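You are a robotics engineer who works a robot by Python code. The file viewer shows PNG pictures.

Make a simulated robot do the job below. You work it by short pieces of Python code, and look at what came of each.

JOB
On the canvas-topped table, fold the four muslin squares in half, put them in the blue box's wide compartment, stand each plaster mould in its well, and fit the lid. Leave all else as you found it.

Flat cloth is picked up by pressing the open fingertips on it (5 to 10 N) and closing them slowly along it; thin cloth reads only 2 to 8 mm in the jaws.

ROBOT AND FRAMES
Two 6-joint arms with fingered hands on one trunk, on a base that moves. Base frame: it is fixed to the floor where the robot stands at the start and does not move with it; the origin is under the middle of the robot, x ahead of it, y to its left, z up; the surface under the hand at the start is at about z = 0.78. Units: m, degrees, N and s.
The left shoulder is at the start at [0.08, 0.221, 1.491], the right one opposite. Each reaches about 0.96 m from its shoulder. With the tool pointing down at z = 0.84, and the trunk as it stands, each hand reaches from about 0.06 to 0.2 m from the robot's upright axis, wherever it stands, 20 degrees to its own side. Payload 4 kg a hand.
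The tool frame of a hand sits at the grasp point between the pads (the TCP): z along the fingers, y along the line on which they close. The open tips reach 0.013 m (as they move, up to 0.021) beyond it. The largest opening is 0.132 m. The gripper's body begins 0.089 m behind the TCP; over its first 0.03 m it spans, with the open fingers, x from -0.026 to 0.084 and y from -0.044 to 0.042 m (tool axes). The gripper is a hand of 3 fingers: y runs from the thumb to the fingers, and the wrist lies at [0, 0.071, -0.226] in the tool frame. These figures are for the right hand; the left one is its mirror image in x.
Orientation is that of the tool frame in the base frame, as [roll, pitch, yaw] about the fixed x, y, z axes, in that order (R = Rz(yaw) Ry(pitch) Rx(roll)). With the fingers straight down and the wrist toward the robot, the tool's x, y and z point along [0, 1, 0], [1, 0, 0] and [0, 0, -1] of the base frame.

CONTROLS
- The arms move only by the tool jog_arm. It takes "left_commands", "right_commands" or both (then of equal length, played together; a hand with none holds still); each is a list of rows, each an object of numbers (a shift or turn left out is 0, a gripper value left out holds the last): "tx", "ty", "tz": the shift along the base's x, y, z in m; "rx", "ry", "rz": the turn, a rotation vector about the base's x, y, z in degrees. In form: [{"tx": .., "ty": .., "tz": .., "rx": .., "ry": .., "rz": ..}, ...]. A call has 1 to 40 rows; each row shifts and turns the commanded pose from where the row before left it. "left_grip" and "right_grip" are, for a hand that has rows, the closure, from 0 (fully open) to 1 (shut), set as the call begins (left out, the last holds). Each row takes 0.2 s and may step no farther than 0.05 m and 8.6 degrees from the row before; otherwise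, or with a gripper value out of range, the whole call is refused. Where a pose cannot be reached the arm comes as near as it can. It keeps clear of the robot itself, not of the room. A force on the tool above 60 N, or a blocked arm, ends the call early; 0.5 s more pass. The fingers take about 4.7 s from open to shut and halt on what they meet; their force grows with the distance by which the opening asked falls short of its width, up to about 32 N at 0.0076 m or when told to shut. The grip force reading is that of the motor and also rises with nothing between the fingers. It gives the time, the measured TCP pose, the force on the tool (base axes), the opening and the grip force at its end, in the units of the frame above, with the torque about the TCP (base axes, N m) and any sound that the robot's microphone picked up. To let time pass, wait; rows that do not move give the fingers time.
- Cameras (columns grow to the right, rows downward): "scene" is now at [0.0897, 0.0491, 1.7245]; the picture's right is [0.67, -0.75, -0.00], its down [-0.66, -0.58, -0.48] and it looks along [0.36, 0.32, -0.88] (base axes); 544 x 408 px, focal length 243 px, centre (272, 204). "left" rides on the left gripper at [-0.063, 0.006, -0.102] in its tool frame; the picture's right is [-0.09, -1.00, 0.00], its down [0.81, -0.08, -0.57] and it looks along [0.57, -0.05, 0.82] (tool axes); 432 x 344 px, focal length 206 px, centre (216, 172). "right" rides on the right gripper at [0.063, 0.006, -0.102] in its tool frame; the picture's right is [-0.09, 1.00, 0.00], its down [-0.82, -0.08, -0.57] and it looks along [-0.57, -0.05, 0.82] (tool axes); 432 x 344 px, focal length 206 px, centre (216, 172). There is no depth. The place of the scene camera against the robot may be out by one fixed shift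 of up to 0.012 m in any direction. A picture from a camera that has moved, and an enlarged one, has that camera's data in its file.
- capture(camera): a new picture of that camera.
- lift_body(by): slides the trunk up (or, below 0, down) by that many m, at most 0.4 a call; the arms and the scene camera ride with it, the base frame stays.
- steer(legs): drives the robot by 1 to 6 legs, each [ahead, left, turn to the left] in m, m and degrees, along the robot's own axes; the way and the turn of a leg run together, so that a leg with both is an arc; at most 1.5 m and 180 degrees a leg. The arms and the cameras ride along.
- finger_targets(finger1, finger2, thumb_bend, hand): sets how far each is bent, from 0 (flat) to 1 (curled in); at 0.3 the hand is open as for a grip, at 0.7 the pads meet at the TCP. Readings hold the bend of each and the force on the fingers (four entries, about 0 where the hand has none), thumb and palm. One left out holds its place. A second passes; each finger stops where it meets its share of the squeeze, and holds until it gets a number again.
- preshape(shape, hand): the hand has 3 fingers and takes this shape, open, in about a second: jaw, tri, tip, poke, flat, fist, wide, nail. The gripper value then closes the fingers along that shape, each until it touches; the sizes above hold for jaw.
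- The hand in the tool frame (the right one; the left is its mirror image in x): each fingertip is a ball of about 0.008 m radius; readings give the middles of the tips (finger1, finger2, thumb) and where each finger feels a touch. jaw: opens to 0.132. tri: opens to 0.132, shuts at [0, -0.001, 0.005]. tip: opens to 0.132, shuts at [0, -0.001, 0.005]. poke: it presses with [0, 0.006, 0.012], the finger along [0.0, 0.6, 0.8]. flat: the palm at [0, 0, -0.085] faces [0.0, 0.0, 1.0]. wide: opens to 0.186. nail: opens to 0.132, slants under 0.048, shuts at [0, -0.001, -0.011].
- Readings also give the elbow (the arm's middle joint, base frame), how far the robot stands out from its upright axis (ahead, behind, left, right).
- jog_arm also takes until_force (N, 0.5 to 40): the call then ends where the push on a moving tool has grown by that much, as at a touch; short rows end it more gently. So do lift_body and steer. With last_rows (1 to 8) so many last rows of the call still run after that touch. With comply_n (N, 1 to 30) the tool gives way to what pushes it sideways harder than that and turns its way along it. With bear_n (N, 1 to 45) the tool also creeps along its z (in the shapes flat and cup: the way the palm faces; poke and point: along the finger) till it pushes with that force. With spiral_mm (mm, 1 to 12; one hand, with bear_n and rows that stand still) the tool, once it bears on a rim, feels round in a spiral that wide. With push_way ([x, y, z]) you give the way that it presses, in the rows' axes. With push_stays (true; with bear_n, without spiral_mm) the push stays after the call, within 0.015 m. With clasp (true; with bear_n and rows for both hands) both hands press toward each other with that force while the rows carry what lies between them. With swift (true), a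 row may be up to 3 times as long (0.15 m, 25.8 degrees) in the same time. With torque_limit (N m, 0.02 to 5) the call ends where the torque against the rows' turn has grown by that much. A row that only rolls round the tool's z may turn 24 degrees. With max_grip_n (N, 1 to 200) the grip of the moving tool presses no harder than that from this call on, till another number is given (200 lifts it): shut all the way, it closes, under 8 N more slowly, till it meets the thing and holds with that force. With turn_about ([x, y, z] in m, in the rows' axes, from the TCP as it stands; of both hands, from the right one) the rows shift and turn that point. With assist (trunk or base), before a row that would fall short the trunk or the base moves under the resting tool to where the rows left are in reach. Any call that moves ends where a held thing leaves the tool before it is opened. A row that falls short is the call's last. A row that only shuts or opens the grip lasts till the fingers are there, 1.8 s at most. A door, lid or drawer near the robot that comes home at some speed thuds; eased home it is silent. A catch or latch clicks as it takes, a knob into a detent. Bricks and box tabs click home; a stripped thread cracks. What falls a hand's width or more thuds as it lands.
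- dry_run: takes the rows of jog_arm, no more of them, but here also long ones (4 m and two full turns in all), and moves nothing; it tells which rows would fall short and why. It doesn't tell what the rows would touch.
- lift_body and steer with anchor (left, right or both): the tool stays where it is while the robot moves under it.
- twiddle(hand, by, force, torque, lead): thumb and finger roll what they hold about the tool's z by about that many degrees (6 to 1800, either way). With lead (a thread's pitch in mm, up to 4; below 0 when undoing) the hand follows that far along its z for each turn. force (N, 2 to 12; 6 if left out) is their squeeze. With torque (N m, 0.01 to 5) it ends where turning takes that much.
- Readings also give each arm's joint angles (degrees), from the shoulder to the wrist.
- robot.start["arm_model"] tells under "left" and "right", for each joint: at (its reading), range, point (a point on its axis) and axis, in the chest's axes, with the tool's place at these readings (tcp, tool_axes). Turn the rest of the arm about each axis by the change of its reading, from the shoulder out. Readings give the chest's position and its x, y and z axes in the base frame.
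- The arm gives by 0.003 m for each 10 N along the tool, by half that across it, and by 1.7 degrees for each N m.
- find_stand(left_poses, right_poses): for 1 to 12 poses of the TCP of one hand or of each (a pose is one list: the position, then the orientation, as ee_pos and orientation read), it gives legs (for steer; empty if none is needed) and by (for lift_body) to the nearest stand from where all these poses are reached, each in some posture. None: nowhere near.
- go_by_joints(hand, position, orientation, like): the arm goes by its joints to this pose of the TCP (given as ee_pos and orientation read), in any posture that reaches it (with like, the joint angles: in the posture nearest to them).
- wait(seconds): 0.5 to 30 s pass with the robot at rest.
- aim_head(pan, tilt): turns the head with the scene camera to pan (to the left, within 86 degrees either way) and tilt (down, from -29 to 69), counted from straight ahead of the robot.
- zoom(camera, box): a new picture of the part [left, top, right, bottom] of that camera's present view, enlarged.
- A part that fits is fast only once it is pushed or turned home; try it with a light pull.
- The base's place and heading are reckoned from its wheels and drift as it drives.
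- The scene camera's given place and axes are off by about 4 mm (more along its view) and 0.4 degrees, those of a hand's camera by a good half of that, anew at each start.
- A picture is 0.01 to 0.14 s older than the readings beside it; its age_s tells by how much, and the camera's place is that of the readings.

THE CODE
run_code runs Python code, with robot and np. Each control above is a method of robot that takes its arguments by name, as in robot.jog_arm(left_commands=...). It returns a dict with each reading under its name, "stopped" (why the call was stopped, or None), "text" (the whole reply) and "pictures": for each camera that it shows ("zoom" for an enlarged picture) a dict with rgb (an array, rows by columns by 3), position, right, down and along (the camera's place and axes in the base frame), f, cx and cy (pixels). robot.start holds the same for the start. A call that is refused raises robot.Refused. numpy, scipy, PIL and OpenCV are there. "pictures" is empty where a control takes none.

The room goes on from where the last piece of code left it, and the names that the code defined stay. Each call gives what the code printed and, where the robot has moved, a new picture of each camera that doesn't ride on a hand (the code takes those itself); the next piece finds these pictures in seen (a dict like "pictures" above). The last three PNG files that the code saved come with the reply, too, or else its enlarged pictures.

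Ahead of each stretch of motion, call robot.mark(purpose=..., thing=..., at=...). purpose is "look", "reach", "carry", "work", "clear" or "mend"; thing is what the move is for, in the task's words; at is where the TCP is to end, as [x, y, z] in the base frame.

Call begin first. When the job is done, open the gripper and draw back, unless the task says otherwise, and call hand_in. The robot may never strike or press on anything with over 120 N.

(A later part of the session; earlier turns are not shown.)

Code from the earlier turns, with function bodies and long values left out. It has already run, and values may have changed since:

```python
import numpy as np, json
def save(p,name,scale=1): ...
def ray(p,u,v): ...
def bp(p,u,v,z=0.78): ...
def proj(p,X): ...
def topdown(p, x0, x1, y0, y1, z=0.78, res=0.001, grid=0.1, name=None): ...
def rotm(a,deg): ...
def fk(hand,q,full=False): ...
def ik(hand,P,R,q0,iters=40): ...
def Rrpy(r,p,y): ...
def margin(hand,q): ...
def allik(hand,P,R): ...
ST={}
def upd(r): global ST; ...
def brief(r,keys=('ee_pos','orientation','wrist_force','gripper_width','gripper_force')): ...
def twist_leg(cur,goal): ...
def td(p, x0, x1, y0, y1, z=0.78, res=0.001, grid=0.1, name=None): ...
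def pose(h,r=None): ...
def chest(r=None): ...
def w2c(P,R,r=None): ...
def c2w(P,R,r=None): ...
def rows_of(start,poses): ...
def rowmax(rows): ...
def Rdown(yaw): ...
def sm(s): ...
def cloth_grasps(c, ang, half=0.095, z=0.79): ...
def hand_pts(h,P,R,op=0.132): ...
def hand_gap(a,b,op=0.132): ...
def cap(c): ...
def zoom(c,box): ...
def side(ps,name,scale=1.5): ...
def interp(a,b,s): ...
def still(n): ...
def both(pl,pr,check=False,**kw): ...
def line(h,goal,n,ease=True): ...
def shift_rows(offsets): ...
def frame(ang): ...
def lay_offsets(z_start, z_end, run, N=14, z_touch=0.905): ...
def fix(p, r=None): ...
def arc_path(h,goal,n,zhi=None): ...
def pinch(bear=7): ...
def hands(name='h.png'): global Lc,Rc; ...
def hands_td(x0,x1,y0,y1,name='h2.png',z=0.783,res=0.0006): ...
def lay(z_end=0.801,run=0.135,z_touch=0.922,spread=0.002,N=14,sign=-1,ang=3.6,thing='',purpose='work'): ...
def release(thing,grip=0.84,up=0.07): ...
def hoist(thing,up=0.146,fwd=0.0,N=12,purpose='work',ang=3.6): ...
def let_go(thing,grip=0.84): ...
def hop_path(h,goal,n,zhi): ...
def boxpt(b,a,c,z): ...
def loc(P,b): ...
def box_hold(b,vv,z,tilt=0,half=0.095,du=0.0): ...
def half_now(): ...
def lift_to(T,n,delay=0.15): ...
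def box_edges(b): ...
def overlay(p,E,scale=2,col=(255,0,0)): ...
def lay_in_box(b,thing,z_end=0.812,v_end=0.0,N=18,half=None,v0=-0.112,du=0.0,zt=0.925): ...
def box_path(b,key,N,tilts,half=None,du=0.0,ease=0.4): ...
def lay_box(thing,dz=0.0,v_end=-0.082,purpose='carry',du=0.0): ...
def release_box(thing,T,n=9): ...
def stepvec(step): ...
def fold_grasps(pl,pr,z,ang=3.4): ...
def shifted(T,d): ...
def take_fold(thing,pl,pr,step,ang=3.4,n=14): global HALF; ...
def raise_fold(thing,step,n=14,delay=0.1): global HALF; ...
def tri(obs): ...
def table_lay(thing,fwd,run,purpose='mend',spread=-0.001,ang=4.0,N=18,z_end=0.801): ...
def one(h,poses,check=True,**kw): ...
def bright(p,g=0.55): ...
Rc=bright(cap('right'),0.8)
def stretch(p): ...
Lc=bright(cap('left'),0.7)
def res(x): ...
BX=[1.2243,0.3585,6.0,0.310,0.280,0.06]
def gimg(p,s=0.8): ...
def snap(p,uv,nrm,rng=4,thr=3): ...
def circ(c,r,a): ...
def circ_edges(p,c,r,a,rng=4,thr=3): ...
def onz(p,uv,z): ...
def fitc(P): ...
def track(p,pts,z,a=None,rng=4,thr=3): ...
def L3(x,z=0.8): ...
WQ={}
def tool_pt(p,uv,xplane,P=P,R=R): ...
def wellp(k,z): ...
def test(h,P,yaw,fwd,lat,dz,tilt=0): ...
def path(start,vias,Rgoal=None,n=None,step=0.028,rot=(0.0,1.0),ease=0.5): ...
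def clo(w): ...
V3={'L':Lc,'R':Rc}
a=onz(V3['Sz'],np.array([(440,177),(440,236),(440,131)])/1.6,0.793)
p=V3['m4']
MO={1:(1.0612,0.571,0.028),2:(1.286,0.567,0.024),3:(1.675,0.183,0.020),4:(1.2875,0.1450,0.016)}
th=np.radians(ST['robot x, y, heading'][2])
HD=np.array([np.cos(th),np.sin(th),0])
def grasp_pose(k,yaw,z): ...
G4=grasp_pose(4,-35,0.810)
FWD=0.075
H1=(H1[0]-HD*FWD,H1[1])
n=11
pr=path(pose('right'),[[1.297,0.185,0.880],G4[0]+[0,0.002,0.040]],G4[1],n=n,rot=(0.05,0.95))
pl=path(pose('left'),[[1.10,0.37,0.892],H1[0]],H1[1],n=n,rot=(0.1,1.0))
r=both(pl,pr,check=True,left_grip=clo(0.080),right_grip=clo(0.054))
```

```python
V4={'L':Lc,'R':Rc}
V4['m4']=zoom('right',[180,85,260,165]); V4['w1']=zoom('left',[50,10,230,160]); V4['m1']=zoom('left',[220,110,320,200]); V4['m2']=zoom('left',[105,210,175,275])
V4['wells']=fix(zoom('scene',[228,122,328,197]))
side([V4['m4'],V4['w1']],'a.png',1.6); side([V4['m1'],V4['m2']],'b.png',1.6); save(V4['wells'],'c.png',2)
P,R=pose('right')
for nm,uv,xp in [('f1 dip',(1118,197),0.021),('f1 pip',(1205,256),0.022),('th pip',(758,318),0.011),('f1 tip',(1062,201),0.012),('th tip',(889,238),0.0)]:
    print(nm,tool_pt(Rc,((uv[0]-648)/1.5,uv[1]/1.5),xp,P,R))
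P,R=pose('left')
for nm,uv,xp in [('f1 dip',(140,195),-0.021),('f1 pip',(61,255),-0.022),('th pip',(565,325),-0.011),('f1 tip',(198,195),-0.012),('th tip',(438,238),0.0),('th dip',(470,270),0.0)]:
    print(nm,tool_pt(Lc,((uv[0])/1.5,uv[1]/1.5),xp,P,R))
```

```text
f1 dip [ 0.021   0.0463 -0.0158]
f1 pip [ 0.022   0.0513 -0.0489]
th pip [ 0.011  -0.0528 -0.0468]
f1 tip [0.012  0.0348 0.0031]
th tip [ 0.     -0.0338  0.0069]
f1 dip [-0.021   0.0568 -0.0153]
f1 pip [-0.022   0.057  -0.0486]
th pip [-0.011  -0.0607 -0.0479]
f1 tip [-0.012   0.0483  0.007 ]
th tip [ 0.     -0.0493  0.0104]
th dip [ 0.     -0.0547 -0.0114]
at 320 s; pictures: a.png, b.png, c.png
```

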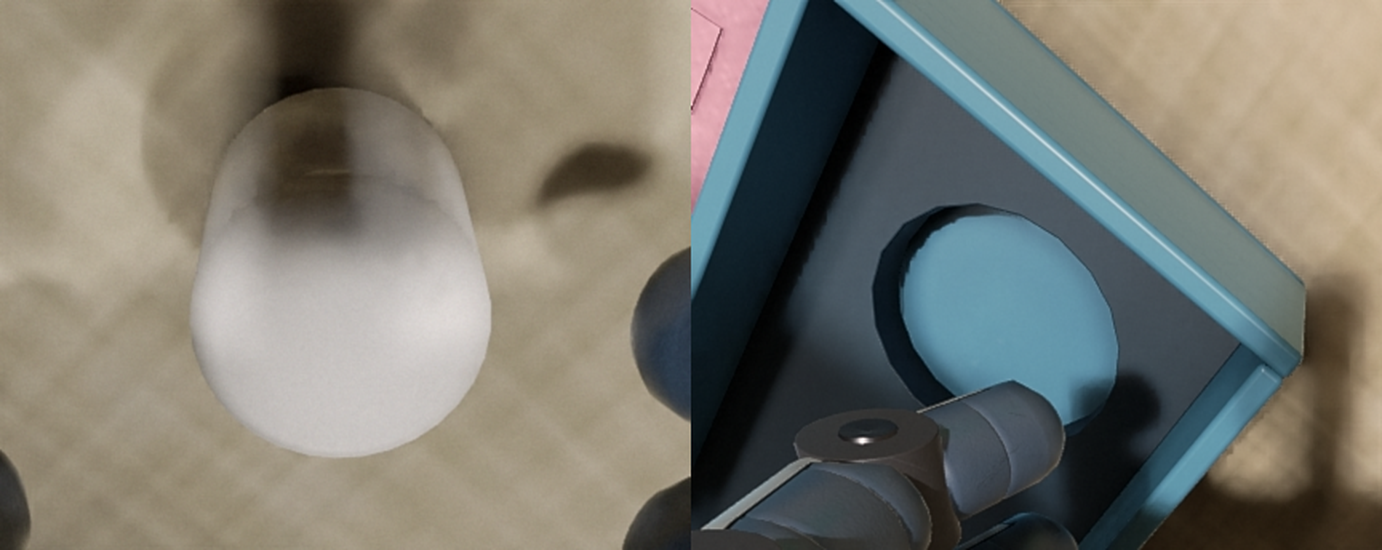

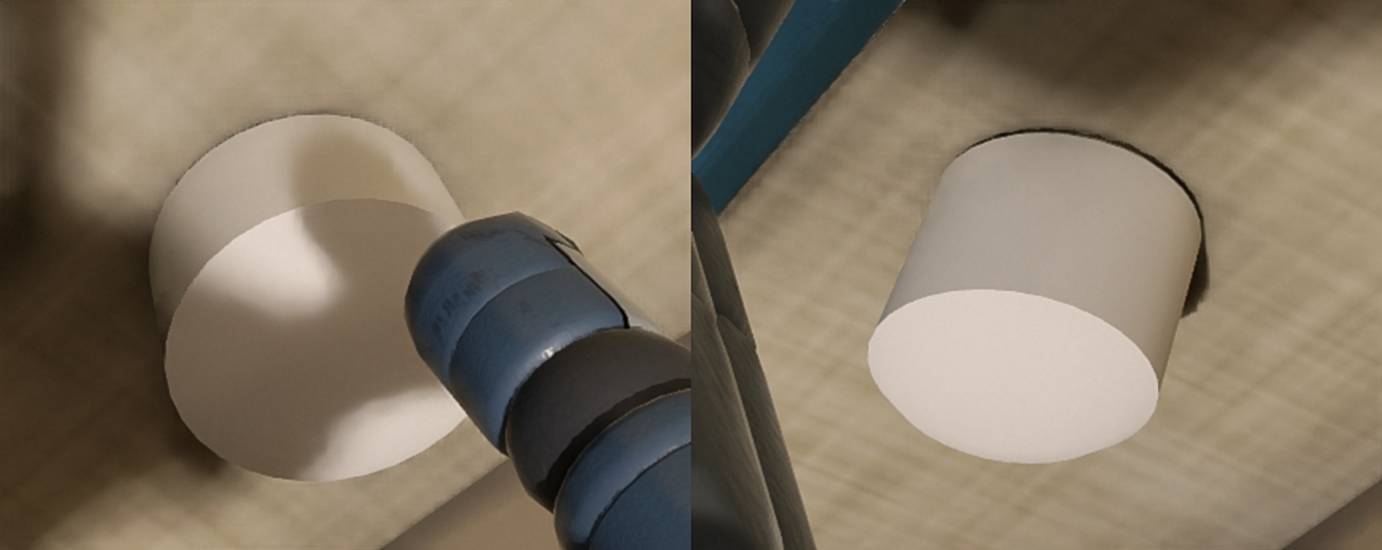

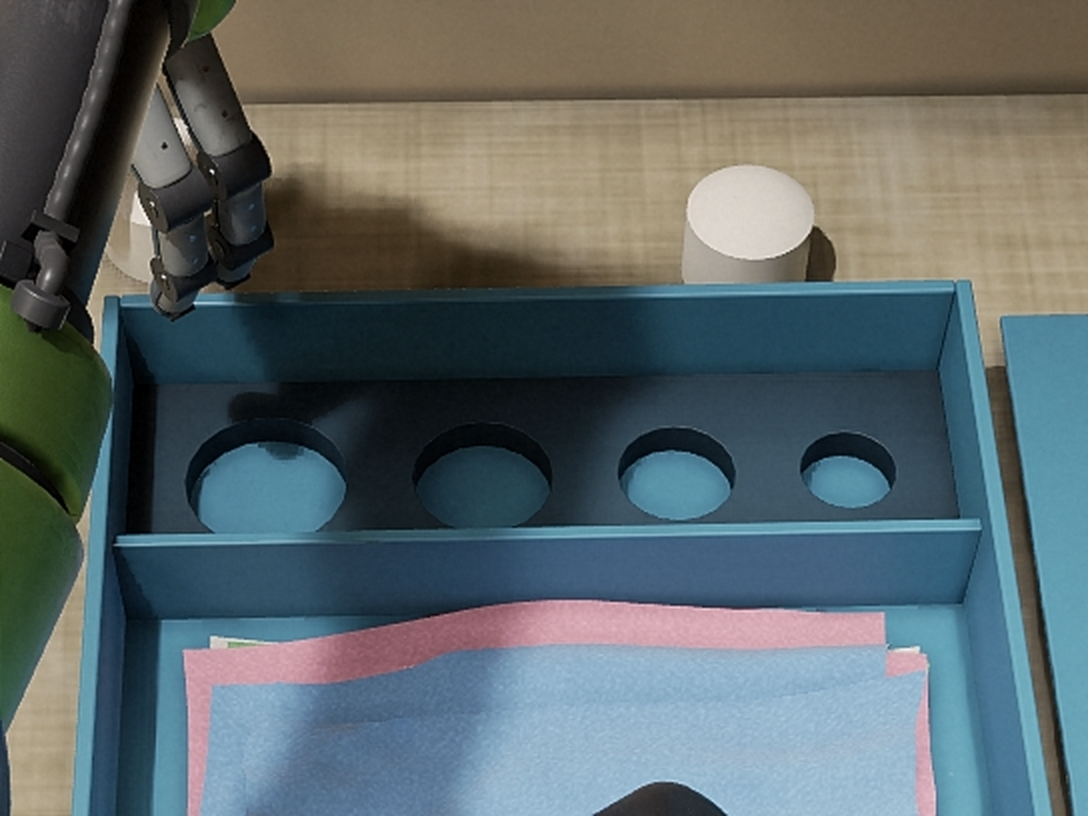

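```python
p=V4['m4']
print('m4 bottom',fitc(onz(p,np.array([(213,180),(235,135),(285,97),(338,87),(400,102),(440,135),(462,180)])/1.6,0.78)))
for z in (0.811,0.813,0.815): print('m4 top',z,fitc(onz(p,np.array([(191,315),(205,380),(260,437),(335,457),(410,442),(465,398),(491,320)])/1.6,z)))
p=V4['m1']
print('m1 bottom',fitc(onz(p,np.array([(150,262),(175,185),(235,135),(320,114),(390,132),(435,172)])/1.6,0.78)))
for z in (0.811,0.813,0.815): print('m1 top',z,fitc(onz(p,np.array([(165,358),(200,268),(280,213),(370,199),(430,210),(195,437),(300,482),(400,460),(455,425)])/1.6,z)))
p=V4['m2']
print('m2 bottom',fitc(onz(p,(np.array([(942,177),(975,148),(1045,132),(1120,147),(1180,188),(1199,235)])-[691,0])/1.6,0.78)))
for z in (0.811,0.813,0.815): print('m2 top',z,fitc(onz(p,(np.array([(868,355),(900,308),(990,289),(1090,313),(1158,392),(1125,443),(1030,463),(925,433)])-[691,0])/1.6,z)))
p=V4['w1']
x,sd,q=track(p,(np.array([(873,300),(935,207),(1040,222),(1118,340),(905,390)])-[691,0])/1.6,0.798,rng=2.5,thr=1.5); print('W1 L',x,L3(x),sd)
for z in (0.795,0.798,0.801): print(z,fitc(onz(p,q,z))[0])
print('inner corner rim',loc(onz(p,(np.array([1243,343])-[691,0])/1.6,0.84)[0],BX),'outer',loc(onz(p,(np.array([1302,357])-[691,0])/1.6,0.84)[0],BX))
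for z in (0.824,0.827,0.83): print('divider far/near edge',z,[loc(a,BX) for a in onz(p,(np.array([(805,10),(700,290),(768,5),(695,195)])-[691,0])/1.6,z)], [loc(a,BX) for a in onz(V4['wells'],np.array([(118,536),(118,546),(978,519),(978,529)])/2,z)])
W=V4['wells']
for nm,pts,a in [('W1',[(347,478),(272,418),(187,485),(330,440)],np.arange(-30,215,5.)),
               ('W2',[(414,478),(484,421),(552,474),(440,434)],np.arange(-30,215,5.)),
               ('W3',[(618,474),(675,426),(735,472),(678,519)],np.arange(0,360,5.)),
               ('W4',[(800,470),(846,432),(895,470),(850,508)],np.arange(0,360,5.))]:
    x,sd,q=track(W,np.array(pts)/2,0.798,a,rng=3,thr=1.5); WQ[nm]=q; print(nm,x,L3(x),round(sd,5),len(q))
print('block corners',[loc(a,BX) for a in onz(W,np.array([(132,384),(938,370)])/2,0.798)])
```

```text
m4 bottom (array([1.2871, 0.1454, 0.0161]), np.float64(4.875540198037863e-05))
m4 top 0.811 (array([1.2866, 0.1457, 0.0161]), np.float64(7.364312590663448e-05))
m4 top 0.813 (array([1.2873, 0.1452, 0.0158]), np.float64(7.259740392258578e-05))
m4 top 0.815 (array([1.288 , 0.1446, 0.0156]), np.float64(7.155170901788177e-05))
m1 bottom (array([1.062 , 0.5713, 0.0278]), np.float64(0.00010939311141105127))
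m1 top 0.811 (array([1.0626, 0.5721, 0.0282]), np.float64(0.0001812926029300156))
m1 top 0.813 (array([1.0621, 0.5708, 0.0279]), np.float64(0.00017922387893562383))
m1 top 0.815 (array([1.0617, 0.5694, 0.0276]), np.float64(0.0001771551686297402))
m2 bottom (array([1.2848, 0.5685, 0.0235]), np.float64(0.0001355565867917528))
m2 top 0.811 (array([1.2875, 0.5699, 0.0246]), np.float64(0.0003960926962680679))
m2 top 0.813 (array([1.2845, 0.5685, 0.0243]), np.float64(0.00039151505960255666))
m2 top 0.815 (array([1.2815, 0.5672, 0.0241]), np.float64(0.00038693859656767734))
W1 L [1.1163 0.4375 0.0291] [-0.0991  0.0899] 0.00018628097792563084
0.795 [1.1178 0.4373 0.0295]
0.798 [1.1163 0.4375 0.0291]
0.801 [1.1148 0.4377 0.0286]
inner corner rim [-0.1495  0.1309  0.84  ] outer [-0.1549  0.1412  0.84  ]
divider far/near edge 0.824 [array([-0.1401,  0.0422,  0.824 ]), array([-0.0804,  0.0427,  0.824 ]), array([-0.1367,  0.0373,  0.824 ]), array([-0.0981,  0.0367,  0.824 ])] [array([-0.147 ,  0.0466,  0.824 ]), array([-0.1469,  0.0423,  0.824 ]), array([0.1508, 0.0457, 0.824 ]), array([0.1503, 0.0414, 0.824 ])]
divider far/near edge 0.827 [array([-0.1411,  0.0436,  0.827 ]), array([-0.0825,  0.044 ,  0.827 ]), array([-0.1377,  0.0387,  0.827 ]), array([-0.0998,  0.0381,  0.827 ])] [array([-0.1466,  0.0443,  0.827 ]), array([-0.1464,  0.04  ,  0.827 ]), array([0.15  , 0.0434, 0.827 ]), array([0.1495, 0.0391, 0.827 ])]
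divider far/near edge 0.83 [array([-0.142 ,  0.0449,  0.83  ]), array([-0.0845,  0.0453,  0.83  ]), array([-0.1387,  0.0401,  0.83  ]), array([-0.1015,  0.0395,  0.83  ])] [array([-0.1461,  0.042 ,  0.83  ]), array([-0.146 ,  0.0377,  0.83  ]), array([0.1493, 0.0411, 0.83  ]), array([0.1487, 0.0368, 0.83  ])]
W1 [1.1172 0.438  0.0292] [-0.0982  0.0903] 0.00035 47
W2 [1.1953 0.4457 0.0251] [-0.0197  0.0897] 0.00025 48
W3 [1.2652 0.4528 0.0212] [0.0506 0.0895] 0.0002 70
W4 [1.3273 0.4591 0.0172] [0.113  0.0893] 0.00018 69
block corners [array([-0.1486,  0.137 ,  0.798 ]), array([0.151 , 0.1355, 0.798 ])]
at 320 s; pictures: none, as the robot has not moved
```

```python
MO[4]=(1.2873,0.1453,0.016); MO[1]=(1.062,0.571,0.028); MO[2]=(1.2855,0.5678,0.024)
G4=grasp_pose(4,-35,0.8095)
robot.mark(purpose='reach',thing='smallest plaster mould',at=G4[0].tolist())
r=one('right',path(pose('right'),[G4[0]],G4[1],n=4))
r=upd(robot.jog_arm(right_commands=still(2),right_grip=1,max_grip_n=10)); brief(r)
print(r['right_fingertips'],r['right_finger forces'],r['right_ft_torque'])
Rc=cap('right'); save(Rc,'h.png',2)
```

```text
t 322.8 stopped None base [1.2463, -0.2561, 94.4] chest [1.2478, -0.2498, 1.3209]
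  left ('ee_pos', [1.0662, 0.4972, 0.8843]) ('orientation', [-179.9, 0.1, 41.7]) ('wrist_force', [0.5, -0.1, -0.5]) ('gripper_width', 0.08) ('gripper_force', 0.0) q [-12.7, 45.8, 0.0, 54.6, -31.0, -74.4, -128.5]
  right ('ee_pos', [1.2879, 0.1468, 0.8096]) ('orientation', [179.9, -0.1, -34.8]) ('wrist_force', [-0.5, -0.1, -0.3]) ('gripper_width', 0.025) ('gripper_force', 7.0) q [-37.0, -6.9, 0.0, 118.8, -39.1, -98.2, -114.4]
[[0.0129, 0.021, 0.0046], [-0.0122, 0.0213, 0.0049], [0.0, -0.0199, 0.0038]] [3.4, 2.9, 0.0, 0.1, 6.4, 0.0] [0.02, -0.09, 0.02]
at 323 s; pictures: scene, h.png
```

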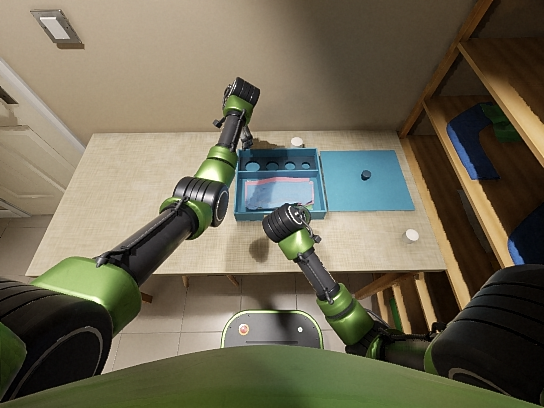

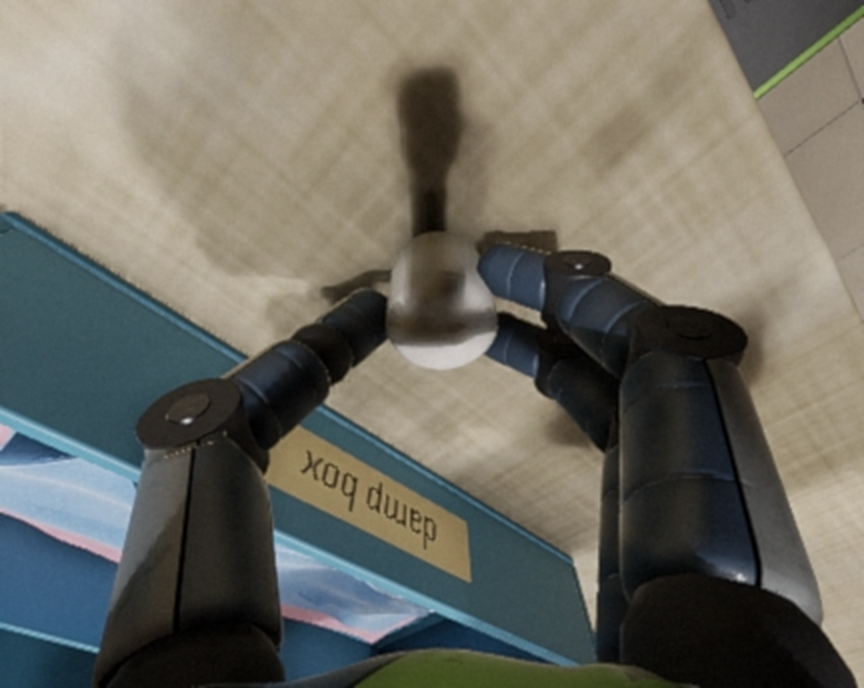

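```python
def tipcentre(h):
    t=np.array(ST[h+'_fingertips']); x,_=fitc(t); return x
print(tipcentre('right'))
B4=zoom('right',[180,105,262,195]); PB4=pose('right')
robot.mark(purpose='carry',thing='smallest plaster mould',at=wellp(4,0.815).tolist())
R=Rdown(-35)
tgt=wellp(4,0.893)-R[:,1]*0.0025-HD*FWD
P0=pose('right')[0]
pr=path(pose('right'),[P0+[0,0.002,0.045],P0+[0.003,0.035,0.083],P0+[0.02,0.13,0.092],tgt],R,n=12)
print(min(hand_gap(pose('left'),b,0.08) for b in pr))
r=one('right',pr); brief(r)
r=upd(robot.steer(legs=[[FWD,0,0]])); brief(r)
print(r['right_fingertips'],r['right_finger forces'])
hands('h.png'); save(B4,'a.png',1.5)
```

```text
[0.0001 0.0025 0.0224]
0.08942874032635309
t 325.8 stopped None base [1.2463, -0.2561, 94.4] chest [1.2476, -0.2486, 1.3209]
  left ('ee_pos', [1.0662, 0.4973, 0.8843]) ('orientation', [-179.8, 0.1, 41.7]) ('wrist_force', [0.3, -0.3, -0.6]) ('gripper_width', 0.08) ('gripper_force', 0.0) q [-12.8, 45.6, 0.0, 55.1, -31.0, -74.6, -128.6]
  right ('ee_pos', [1.3323, 0.3854, 0.8931]) ('orientation', [179.9, 0.0, -35.3]) ('wrist_force', [-0.6, -0.5, -1.0]) ('gripper_width', 0.0248) ('gripper_force', 10.3) q [-15.1, 24.4, 0.0, 93.4, -31.7, -91.5, -133.6]
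t 327.8 stopped None base [1.2441, -0.179, 94.3] chest [1.2416, -0.1739, 1.3209]
  left ('ee_pos', [1.0605, 0.5723, 0.8845]) ('orientation', [-179.8, 0.1, 41.7]) ('wrist_force', [0.8, 0.2, -0.7]) ('gripper_width', 0.08) ('gripper_force', 0.0) q [-12.8, 45.7, 0.0, 55.0, -31.0, -74.5, -128.5]
  right ('ee_pos', [1.3266, 0.46, 0.8933]) ('orientation', [-180.0, 0.1, -35.3]) ('wrist_force', [-0.2, -0.3, -1.3]) ('gripper_width', 0.0248) ('gripper_force', 10.3) q [-15.1, 24.3, 0.0, 93.5, -31.7, -91.5, -133.6]
[[0.0129, 0.021, 0.0046], [-0.012, 0.02, 0.0055], [0.0, -0.0199, 0.0038]] [4.9, 4.0, 0.1, 0.0, 8.9, 0.0]
at 328 s; pictures: scene, h.png, a.png
```

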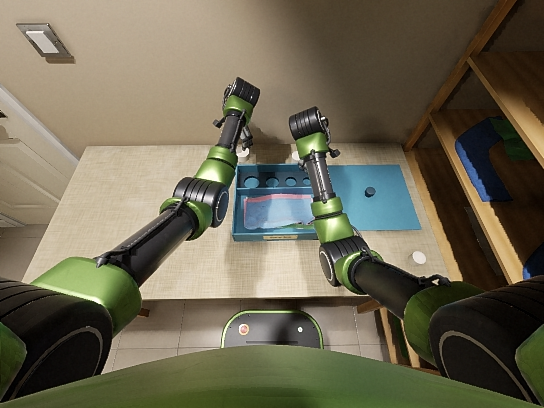

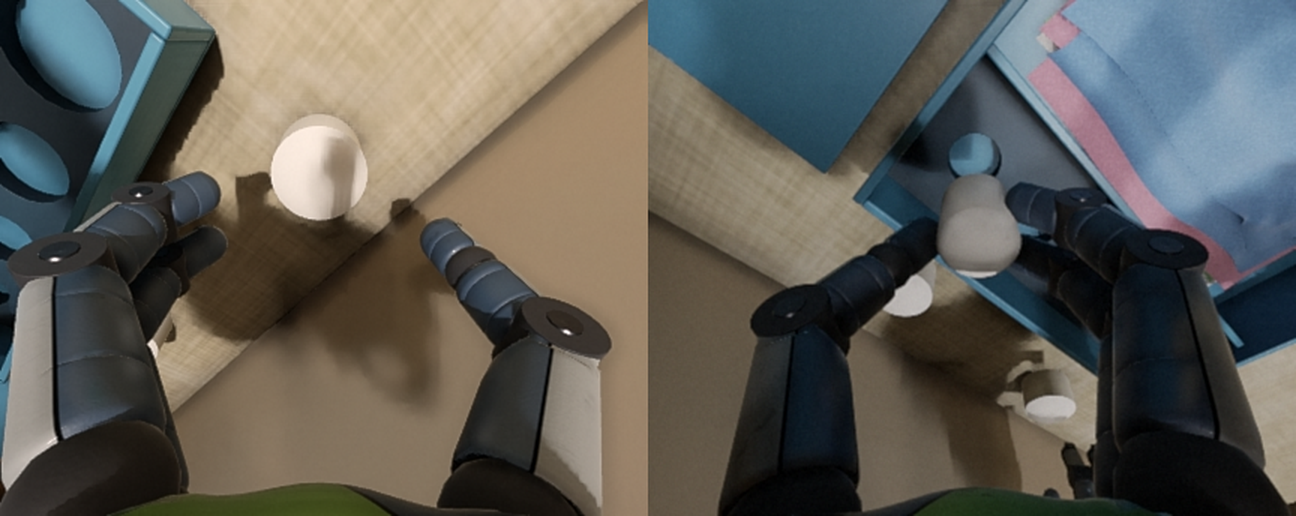

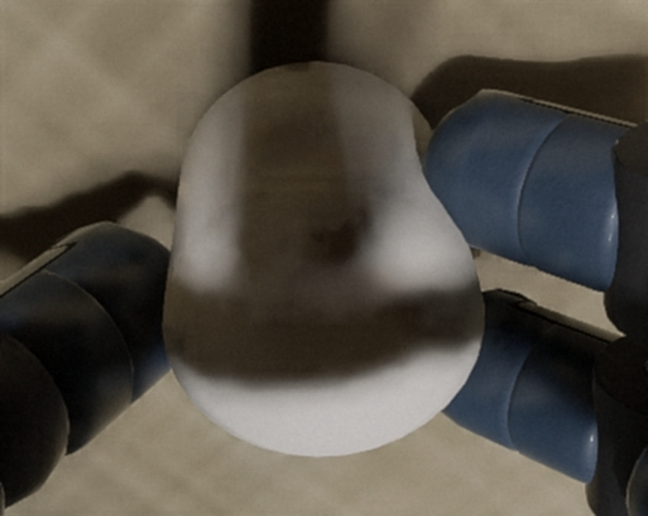

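```python
A4=zoom('right',[180,105,262,195]); Wz=zoom('right',[185,80,250,130]); M1=zoom('left',[168,68,258,153])
V5={'L':Lc,'R':Rc,'A4':A4,'Wz':Wz,'M1':M1}
side([A4,Wz],'a.png',1.6); save(M1,'b.png',1.6)
V5['wells']=fix(zoom('scene',[225,138,325,213])); save(V5['wells'],'c.png',2)
```

```text
at 328 s; pictures: a.png, b.png, c.png
```

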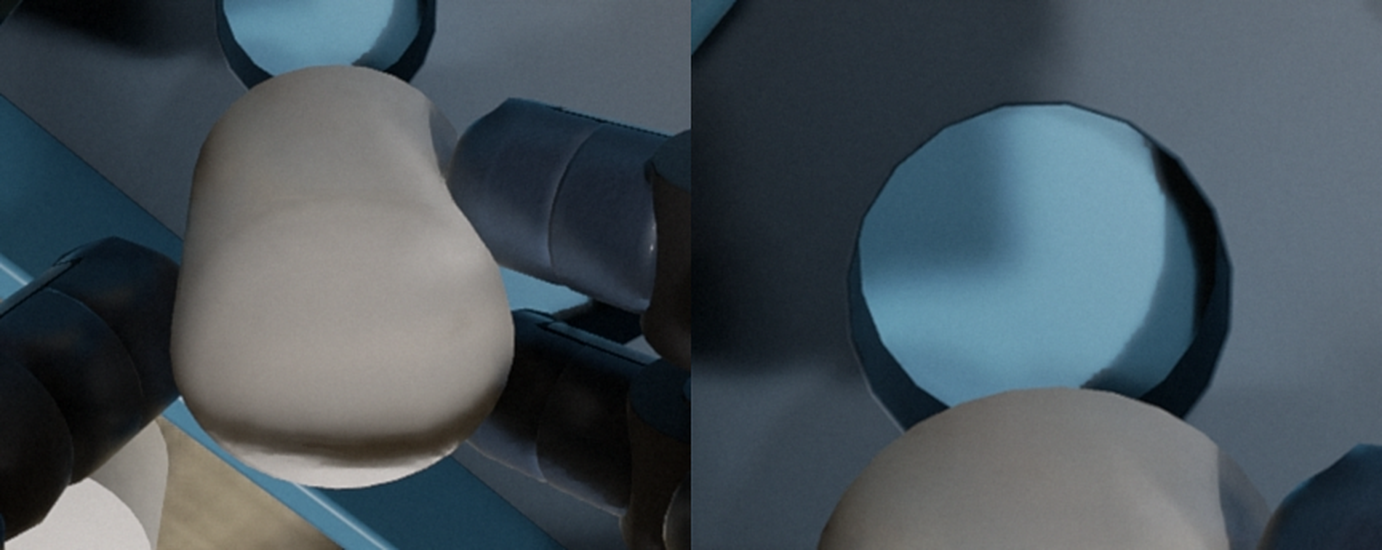

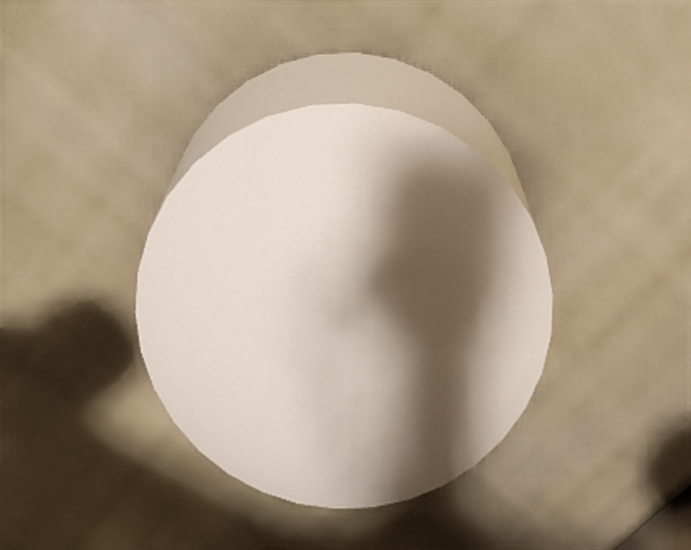

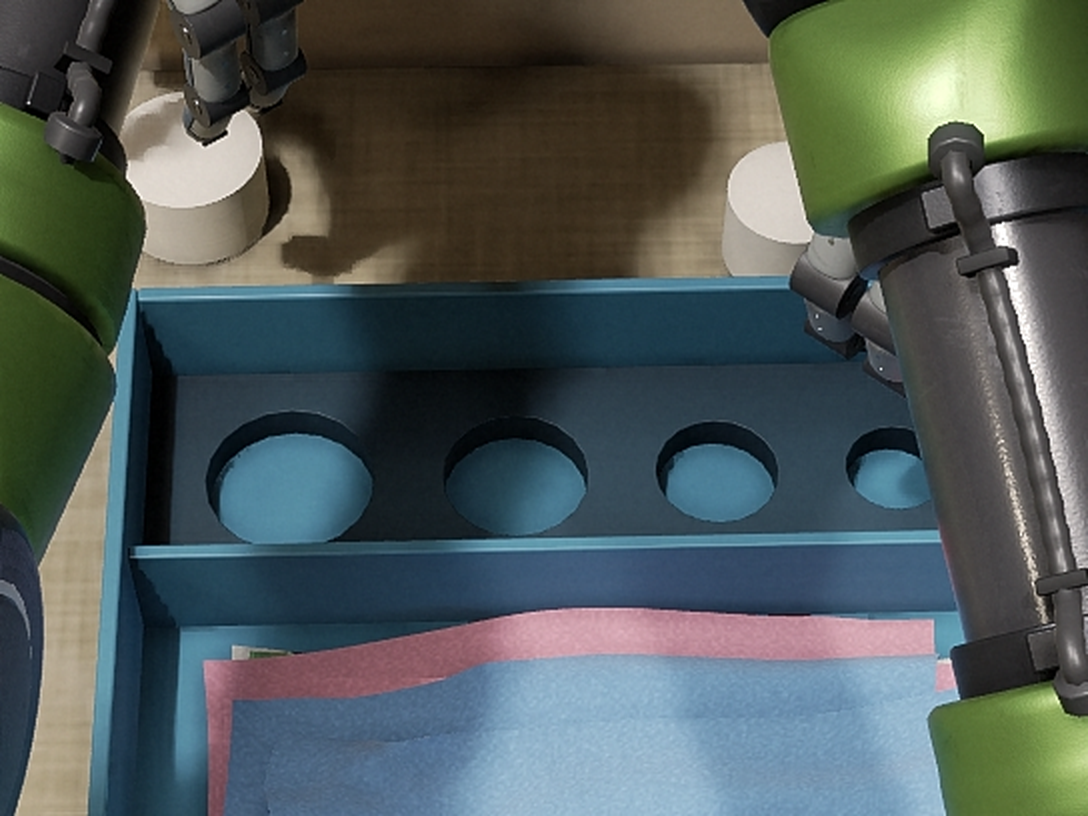

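```python
P,R=pose('right'); zb=P[2]-0.0296
fb=fitc(onz(A4,np.array([(200,155),(222,115),(270,80),(340,65),(400,80),(430,100),(456,135)])/1.6,zb)); print('foot',fb,R.T@(np.r_[fb[0][:2],zb]-P))
ft=fitc(onz(A4,np.array([(171,350),(185,412),(245,467),(340,489),(430,465),(490,412),(514,335)])/1.6,zb+0.032)); print('top',ft,R.T@(np.r_[ft[0][:2],zb+0.032]-P))
fb0=fitc(onz(B4,np.array([(185,150),(205,113),(250,77),(315,61),(375,77),(405,95),(430,130)])/1.5,0.78)); print('foot on table',fb0,PB4[1].T@(np.r_[fb0[0][:2],0.78]-PB4[0]))
pts=(np.array([(847,272),(862,212),(920,140),(1030,101),(1150,138),(1215,205),(1233,290),(1215,370),(1190,412),(870,385),(900,425)])-[691,0])/1.6
for z in (0.796,0.798,0.80): print('W4',z,fitc(onz(Wz,pts,z)))
x,sd,q=track(M1,np.array([(136,305),(345,103),(552,305),(345,508)])/1.6,0.812); print('m1',x,sd)
print('m1 bottom',fitc(onz(M1,np.array([(185,152),(240,90),(345,53),(450,85),(510,150)])/1.6,0.78)))
W=V5['wells']
for nm,pts,a in [('W1',[(372,478),(290,411),(206,480),(350,430)],np.arange(-30,215,5.)),
               ('W2',[(444,472),(518,416),(588,474),(520,535)],np.arange(-30,215,5.)),
               ('W3',[(657,470),(715,421),(777,470),(720,521)],np.arange(0,360,5.)),
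               ('W4',[(846,470),(890,427),(865,434),(895,509)],np.arange(80,290,5.))]:
    x,sd,q=track(W,np.array(pts)/2,0.798,a,rng=3,thr=1.5); print(nm,x,L3(x),round(sd,5),len(q))
print(wellp(4,0.8),P)
```

```text
foot (array([1.3252, 0.458 , 0.0158]), np.float64(6.514387958649797e-05)) [0.0001 0.0024 0.0296]
top (array([1.3246, 0.4581, 0.0161]), np.float64(0.00017149885141272834)) [-0.0005  0.0027 -0.0024]
foot on table (array([1.2862, 0.145 , 0.016 ]), np.float64(8.134266546279631e-05)) [-0.0004  0.0024  0.0296]
W4 0.796 (array([1.3249, 0.4586, 0.0176]), np.float64(0.00013848945580599605))
W4 0.798 (array([1.3254, 0.4582, 0.0174]), np.float64(0.00013709594934671374))
W4 0.8 (array([1.3259, 0.4578, 0.0172]), np.float64(0.0001357025381351774))
m1 [1.0622 0.5715 0.028 ] 4.460787245271425e-05
m1 bottom (array([1.0622, 0.5721, 0.0285]), np.float64(8.147845226447398e-05))
W1 [1.1171 0.4374 0.0292] [-0.0983  0.0897] 0.00018 45
W2 [1.1953 0.4452 0.0251] [-0.0198  0.0893] 0.00021 47
W3 [1.2651 0.4525 0.0212] [0.0504 0.0892] 0.00012 69
W4 [1.3271 0.4588 0.0172] [0.1128 0.089 ] 0.00016 41
[1.3257 0.4578 0.8   ] [1.3266 0.46   0.8933]
at 328 s; pictures: none, as the robot has not moved
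```

```python
def seat(h,dxy,zfast=0.836,zend=0.811,thing=''):
    P,R=pose(h); yaw=ST[h+'_orientation'][2]
    G=np.array([P[0]+dxy[0],P[1]+dxy[1],zfast])
    robot.mark(purpose='carry',thing=thing,at=[G[0],G[1],0.815])
    mid=np.array([G[0],G[1],P[2]+(zfast-P[2])*0.5])
    r=one(h,path((P,R),[mid,G],Rdown(yaw),n=max(3,int(np.ceil((P[2]-zfast)/0.014)))),check=False,); brief(r)
    return r
def settle(h,zend=0.811,f=4):
    P,R=pose(h); n=int(np.ceil((P[2]-zend)/0.004))
    rows=[dict(tz=float((zend-P[2])/n)) for k in range(n)]
    r=upd(robot.jog_arm(**{h+'_commands':rows},until_force=f)); brief(r); print(r[h+'_finger forces'],r[h+'_fingertips']); return r
r=seat('right',(0.0002,0.0002),thing='smallest plaster mould')
A4=zoom('right',[170,95,270,195]); Rc=cap('right'); side([A4,Rc],'a.png',1.6)
```

```text
t 329.3 stopped None base [1.2441, -0.179, 94.3] chest [1.2416, -0.1734, 1.3209]
  left ('ee_pos', [1.0604, 0.5727, 0.8843]) ('orientation', [-179.9, 0.1, 41.7]) ('wrist_force', [0.2, -0.3, -0.8]) ('gripper_width', 0.08) ('gripper_force', 0.0) q [-12.8, 45.7, 0.0, 55.0, -31.0, -74.5, -128.5]
  right ('ee_pos', [1.3266, 0.4609, 0.836]) ('orientation', [-180.0, 0.0, -35.3]) ('wrist_force', [-0.5, -0.3, -0.2]) ('gripper_width', 0.0248) ('gripper_force', 9.6) q [-15.1, 21.8, 0.0, 87.5, -31.9, -84.2, -129.1]
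at 329 s; pictures: scene, a.png
```

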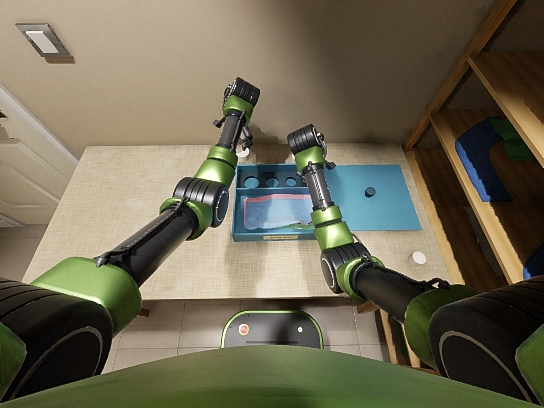

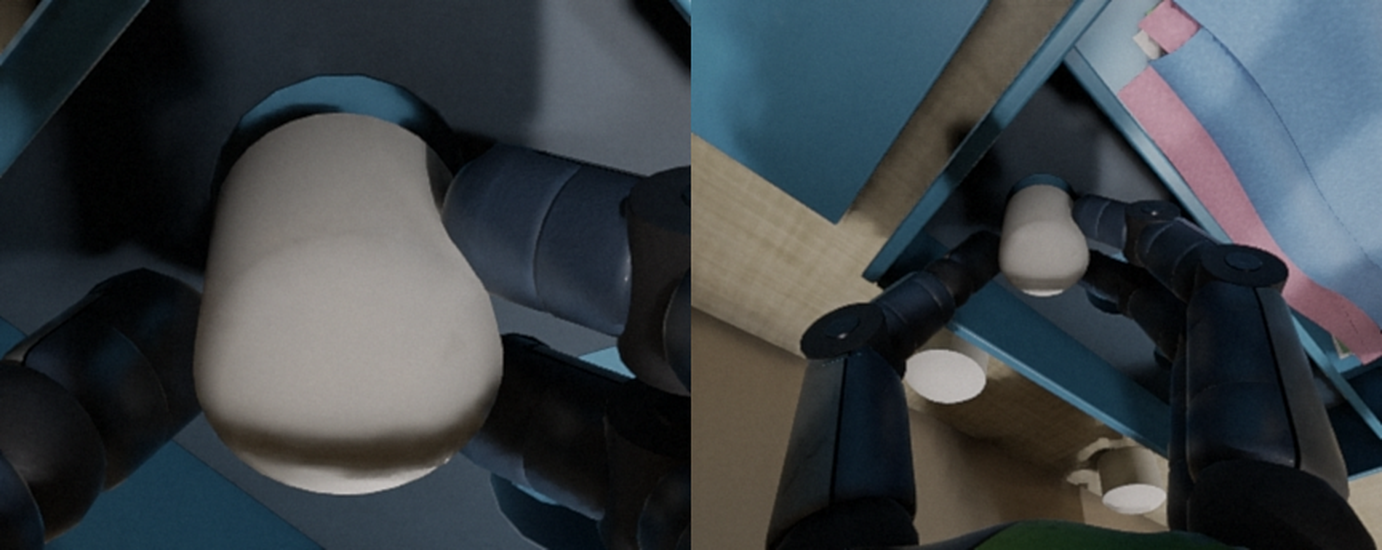

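```python
P,R=pose('right'); zb=P[2]-0.0296
fb=fitc(onz(A4,np.array([(222,188),(245,150),(285,123),(335,113),(390,123),(425,145),(450,180)])/1.6,zb))[0]
fw=fitc(onz(A4,np.array([(212,190),(222,147),(245,112),(280,87),(340,74),(400,87),(435,112),(455,148)])/1.6,0.798))[0]
print(fb,fw)
if np.linalg.norm(fb[:2]-fw[:2])<0.001:
    r=settle('right')
    Rc=cap('right'); A4=zoom('right',[170,95,270,195]); side([A4,Rc],'a.png',1.6)
```

```text
[1.3257 0.4587 0.0155] [1.3261 0.458  0.0167]
t 331.5 stopped stopped in row 7 (right hand): the force on the tool changed by as much as was asked; the commanded pose now lies on the row's line, as far along as the tool got base [1.2441, -0.179, 94.3] chest [1.2416, -0.1735, 1.3208]
  left ('ee_pos', [1.0603, 0.5729, 0.8843]) ('orientation', [-179.9, 0.1, 41.7]) ('wrist_force', [0.3, -0.1, -0.8]) ('gripper_width', 0.08) ('gripper_force', 0.0) q [-12.8, 45.7, 0.0, 55.0, -31.0, -74.5, -128.5]
  right ('ee_pos', [1.3268, 0.4607, 0.8147]) ('orientation', [179.9, 0.0, -35.3]) ('wrist_force', [0.2, -0.8, 0.8]) ('gripper_width', 0.025) ('gripper_force', 9.9) q [-15.0, 21.1, 0.0, 84.8, -32.1, -81.5, -127.4]
[5.3, 5.1, 0.0, 0.0, 10.2, 0.0] [[0.0129, 0.021, 0.0046], [-0.012, 0.02, 0.0055], [0.0, -0.0202, 0.0036]]
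at 332 s; pictures: scene, a.png
```

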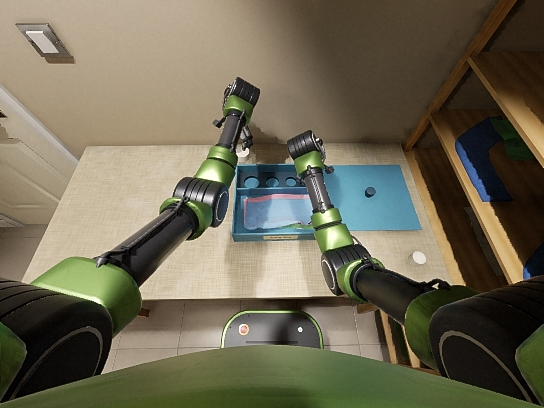

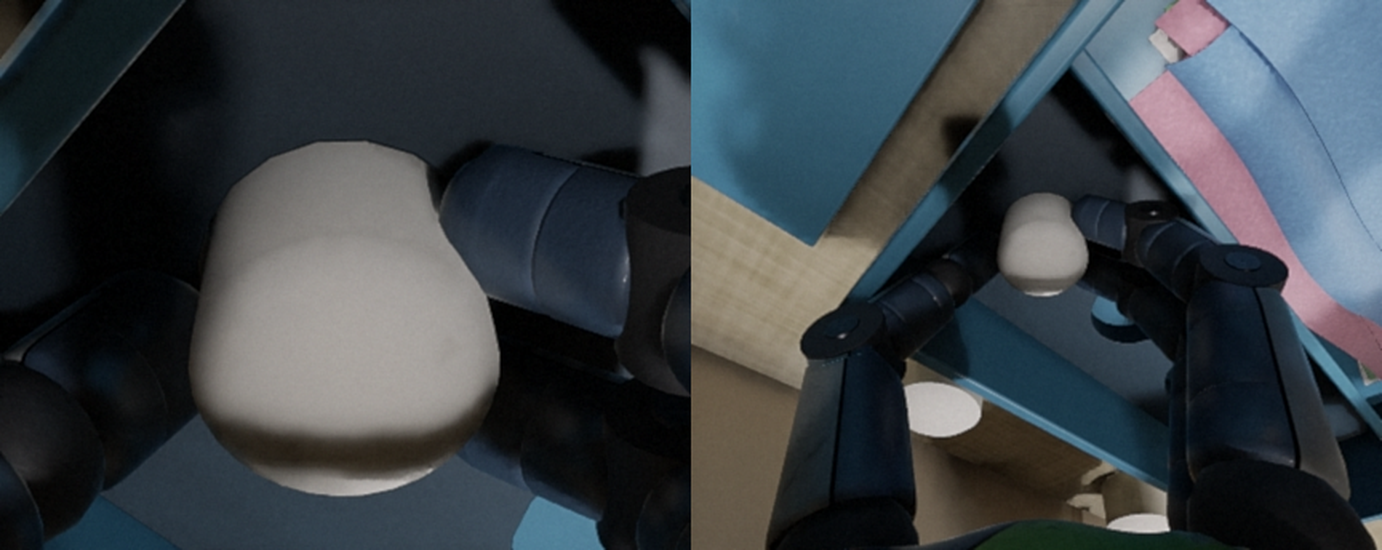

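```python
def joints_w(h,P,R,q0=None):
    Pc,Rc_=w2c(P,R); q,e,er=ik(h,Pc,Rc_,np.array(ST[h+'_joint angles']) if q0 is None else q0,80)
    p,r_,pts,axs=fk(h,q,True); c,A=chest()
    return q,e,[c+A@x for x in pts]
G3=grasp_pose(3,-62,0.8095)
q,e,pts=joints_w('right',G3[0],G3[1]); print(q,e); print(np.array(pts))
def release(h,wd,thing,up=0.058):
    P,R=pose(h)
    robot.mark(purpose='clear',thing=thing,at=(P+[0,0,up]).tolist())
    r=upd(robot.jog_arm(**{h+'_commands':still(1),h+'_grip':clo(wd)})); brief(r); print(r[h+'_finger forces'],r[h+'_fingertips'])
    r=upd(robot.jog_arm(**{h+'_commands':shift_rows([np.array([0,0,up*s]) for s in (0.1,0.3,0.58,0.84,1.0)])})); brief(r)
    return r
r=release('right',0.0335,'smallest plaster mould')
Rc=cap('right'); A4=zoom('right',[170,75,270,165]); side([A4,Rc],'a.png',1.6)
```

```text
[  38.3727  -13.8344    0.      124.9428  -18.2278  -75.2896 -153.0568] 3.383536666815048e-06
[[ 1.4573 -0.0819  1.4243]
 [ 1.4572 -0.0819  1.3207]
 [ 1.4421 -0.1043  1.2115]
 [ 1.4274 -0.1257  0.9476]
 [ 1.4921 -0.0297  0.9516]
 [ 1.6135  0.1502  1.0352]
 [ 1.6531  0.1713  0.9815]]
t 332.5 stopped None base [1.2441, -0.179, 94.3] chest [1.2413, -0.1736, 1.3209]
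  left ('ee_pos', [1.06, 0.5726, 0.8843]) ('orientation', [-179.9, 0.1, 41.7]) ('wrist_force', [0.5, 0.1, -1.0]) ('gripper_width', 0.08) ('gripper_force', 0.0) q [-12.8, 45.7, 0.0, 55.0, -31.0, -74.5, -128.5]
  right ('ee_pos', [1.3262, 0.4605, 0.8145]) ('orientation', [-179.9, 0.0, -35.3]) ('wrist_force', [-1.8, -1.4, -0.1]) ('gripper_width', 0.0314) ('gripper_force', 0.0) q [-15.1, 21.1, 0.0, 84.8, -32.2, -81.4, -127.3]
[0.1, 0.0, 0.1, 0.0, 1.8, 0.0] [[0.0123, 0.0242, 0.0038], [-0.0124, 0.023, 0.0051], [0.0, -0.0243, 0.0033]]
t 334.0 stopped None base [1.2441, -0.179, 94.3] chest [1.2415, -0.1734, 1.3209]
  left ('ee_pos', [1.0604, 0.5727, 0.8843]) ('orientation', [-179.9, 0.1, 41.7]) ('wrist_force', [0.2, -0.2, -0.7]) ('gripper_width', 0.08) ('gripper_force', 0.1) q [-12.8, 45.7, 0.0, 55.0, -31.0, -74.5, -128.5]
  right ('ee_pos', [1.3268, 0.4605, 0.8725]) ('orientation', [180.0, 0.1, -35.3]) ('wrist_force', [-0.7, 0.0, -0.7]) ('gripper_width', 0.0331) ('gripper_force', 0.2) q [-15.0, 23.2, 0.0, 91.5, -31.7, -88.9, -132.0]
at 334 s; pictures: scene, a.png
```

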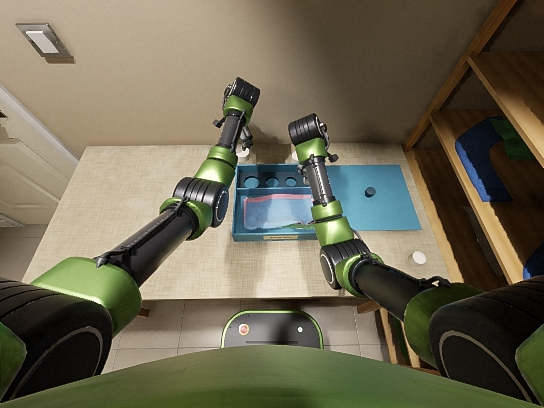

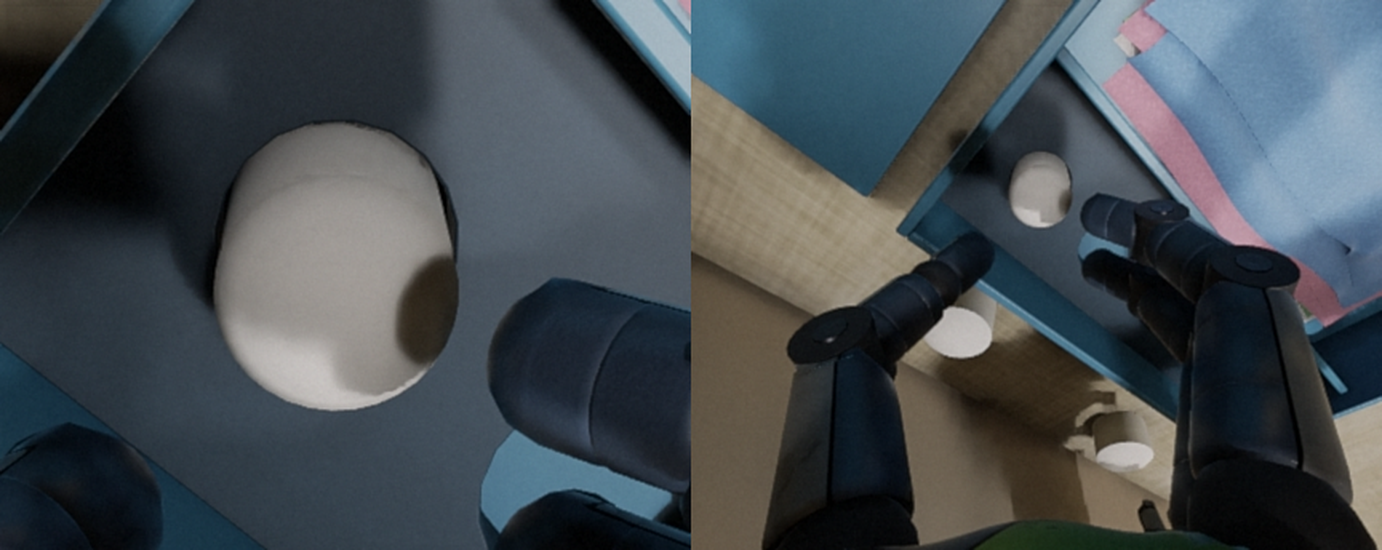

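```python
MO[1]=(1.0622,0.5715,0.028); MO[3]=(1.674,0.1835,0.020)
G1=grasp_pose(1,44,0.8105); G3=grasp_pose(3,-62,0.8095)
n=15
P0=pose('right')[0]
pr=path(pose('right'),[P0+[0.03,-0.02,0.016],[1.50,0.33,0.895],[1.645,0.205,0.872],G3[0]+[0,0,0.042]],G3[1],n=n,rot=(0.1,0.9))
pl=path(pose('left'),[G1[0]+[0,0,0.04],G1[0]],G1[1],n=8); pl=pl+[pl[-1]]*(n-len(pl))
robot.mark(purpose='reach',thing='largest plaster mould (left hand) and the mould at the near corner (right hand)',at=G1[0].tolist())
r=both(pl,pr,check=True,right_grip=clo(0.062)); brief(r); print(r['left_finger forces'])
hands('h.png')
A3=zoom('right',[170,80,270,170]); save(A3,'a.png',1.6)
```

```text
t 337.4 stopped None base [1.2441, -0.179, 94.3] chest [1.2425, -0.1747, 1.3209]
  left ('ee_pos', [1.0625, 0.5721, 0.8109]) ('orientation', [-179.8, 0.1, 43.8]) ('wrist_force', [0.9, 0.1, -0.5]) ('gripper_width', 0.08) ('gripper_force', 0.0) q [-13.0, 47.3, 0.0, 39.6, -34.7, -64.2, -118.5]
  right ('ee_pos', [1.6751, 0.1834, 0.8513]) ('orientation', [179.7, 0.0, -62.2]) ('wrist_force', [-0.2, 0.0, -0.9]) ('gripper_width', 0.0614) ('gripper_force', 0.1) q [38.8, -11.8, 0.0, 130.7, -17.4, -82.8, -155.7]
[0.0, 0.0, 0.0, 0.0, 0.0, 0.1]
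at 337 s; pictures: scene, h.png, a.png
```

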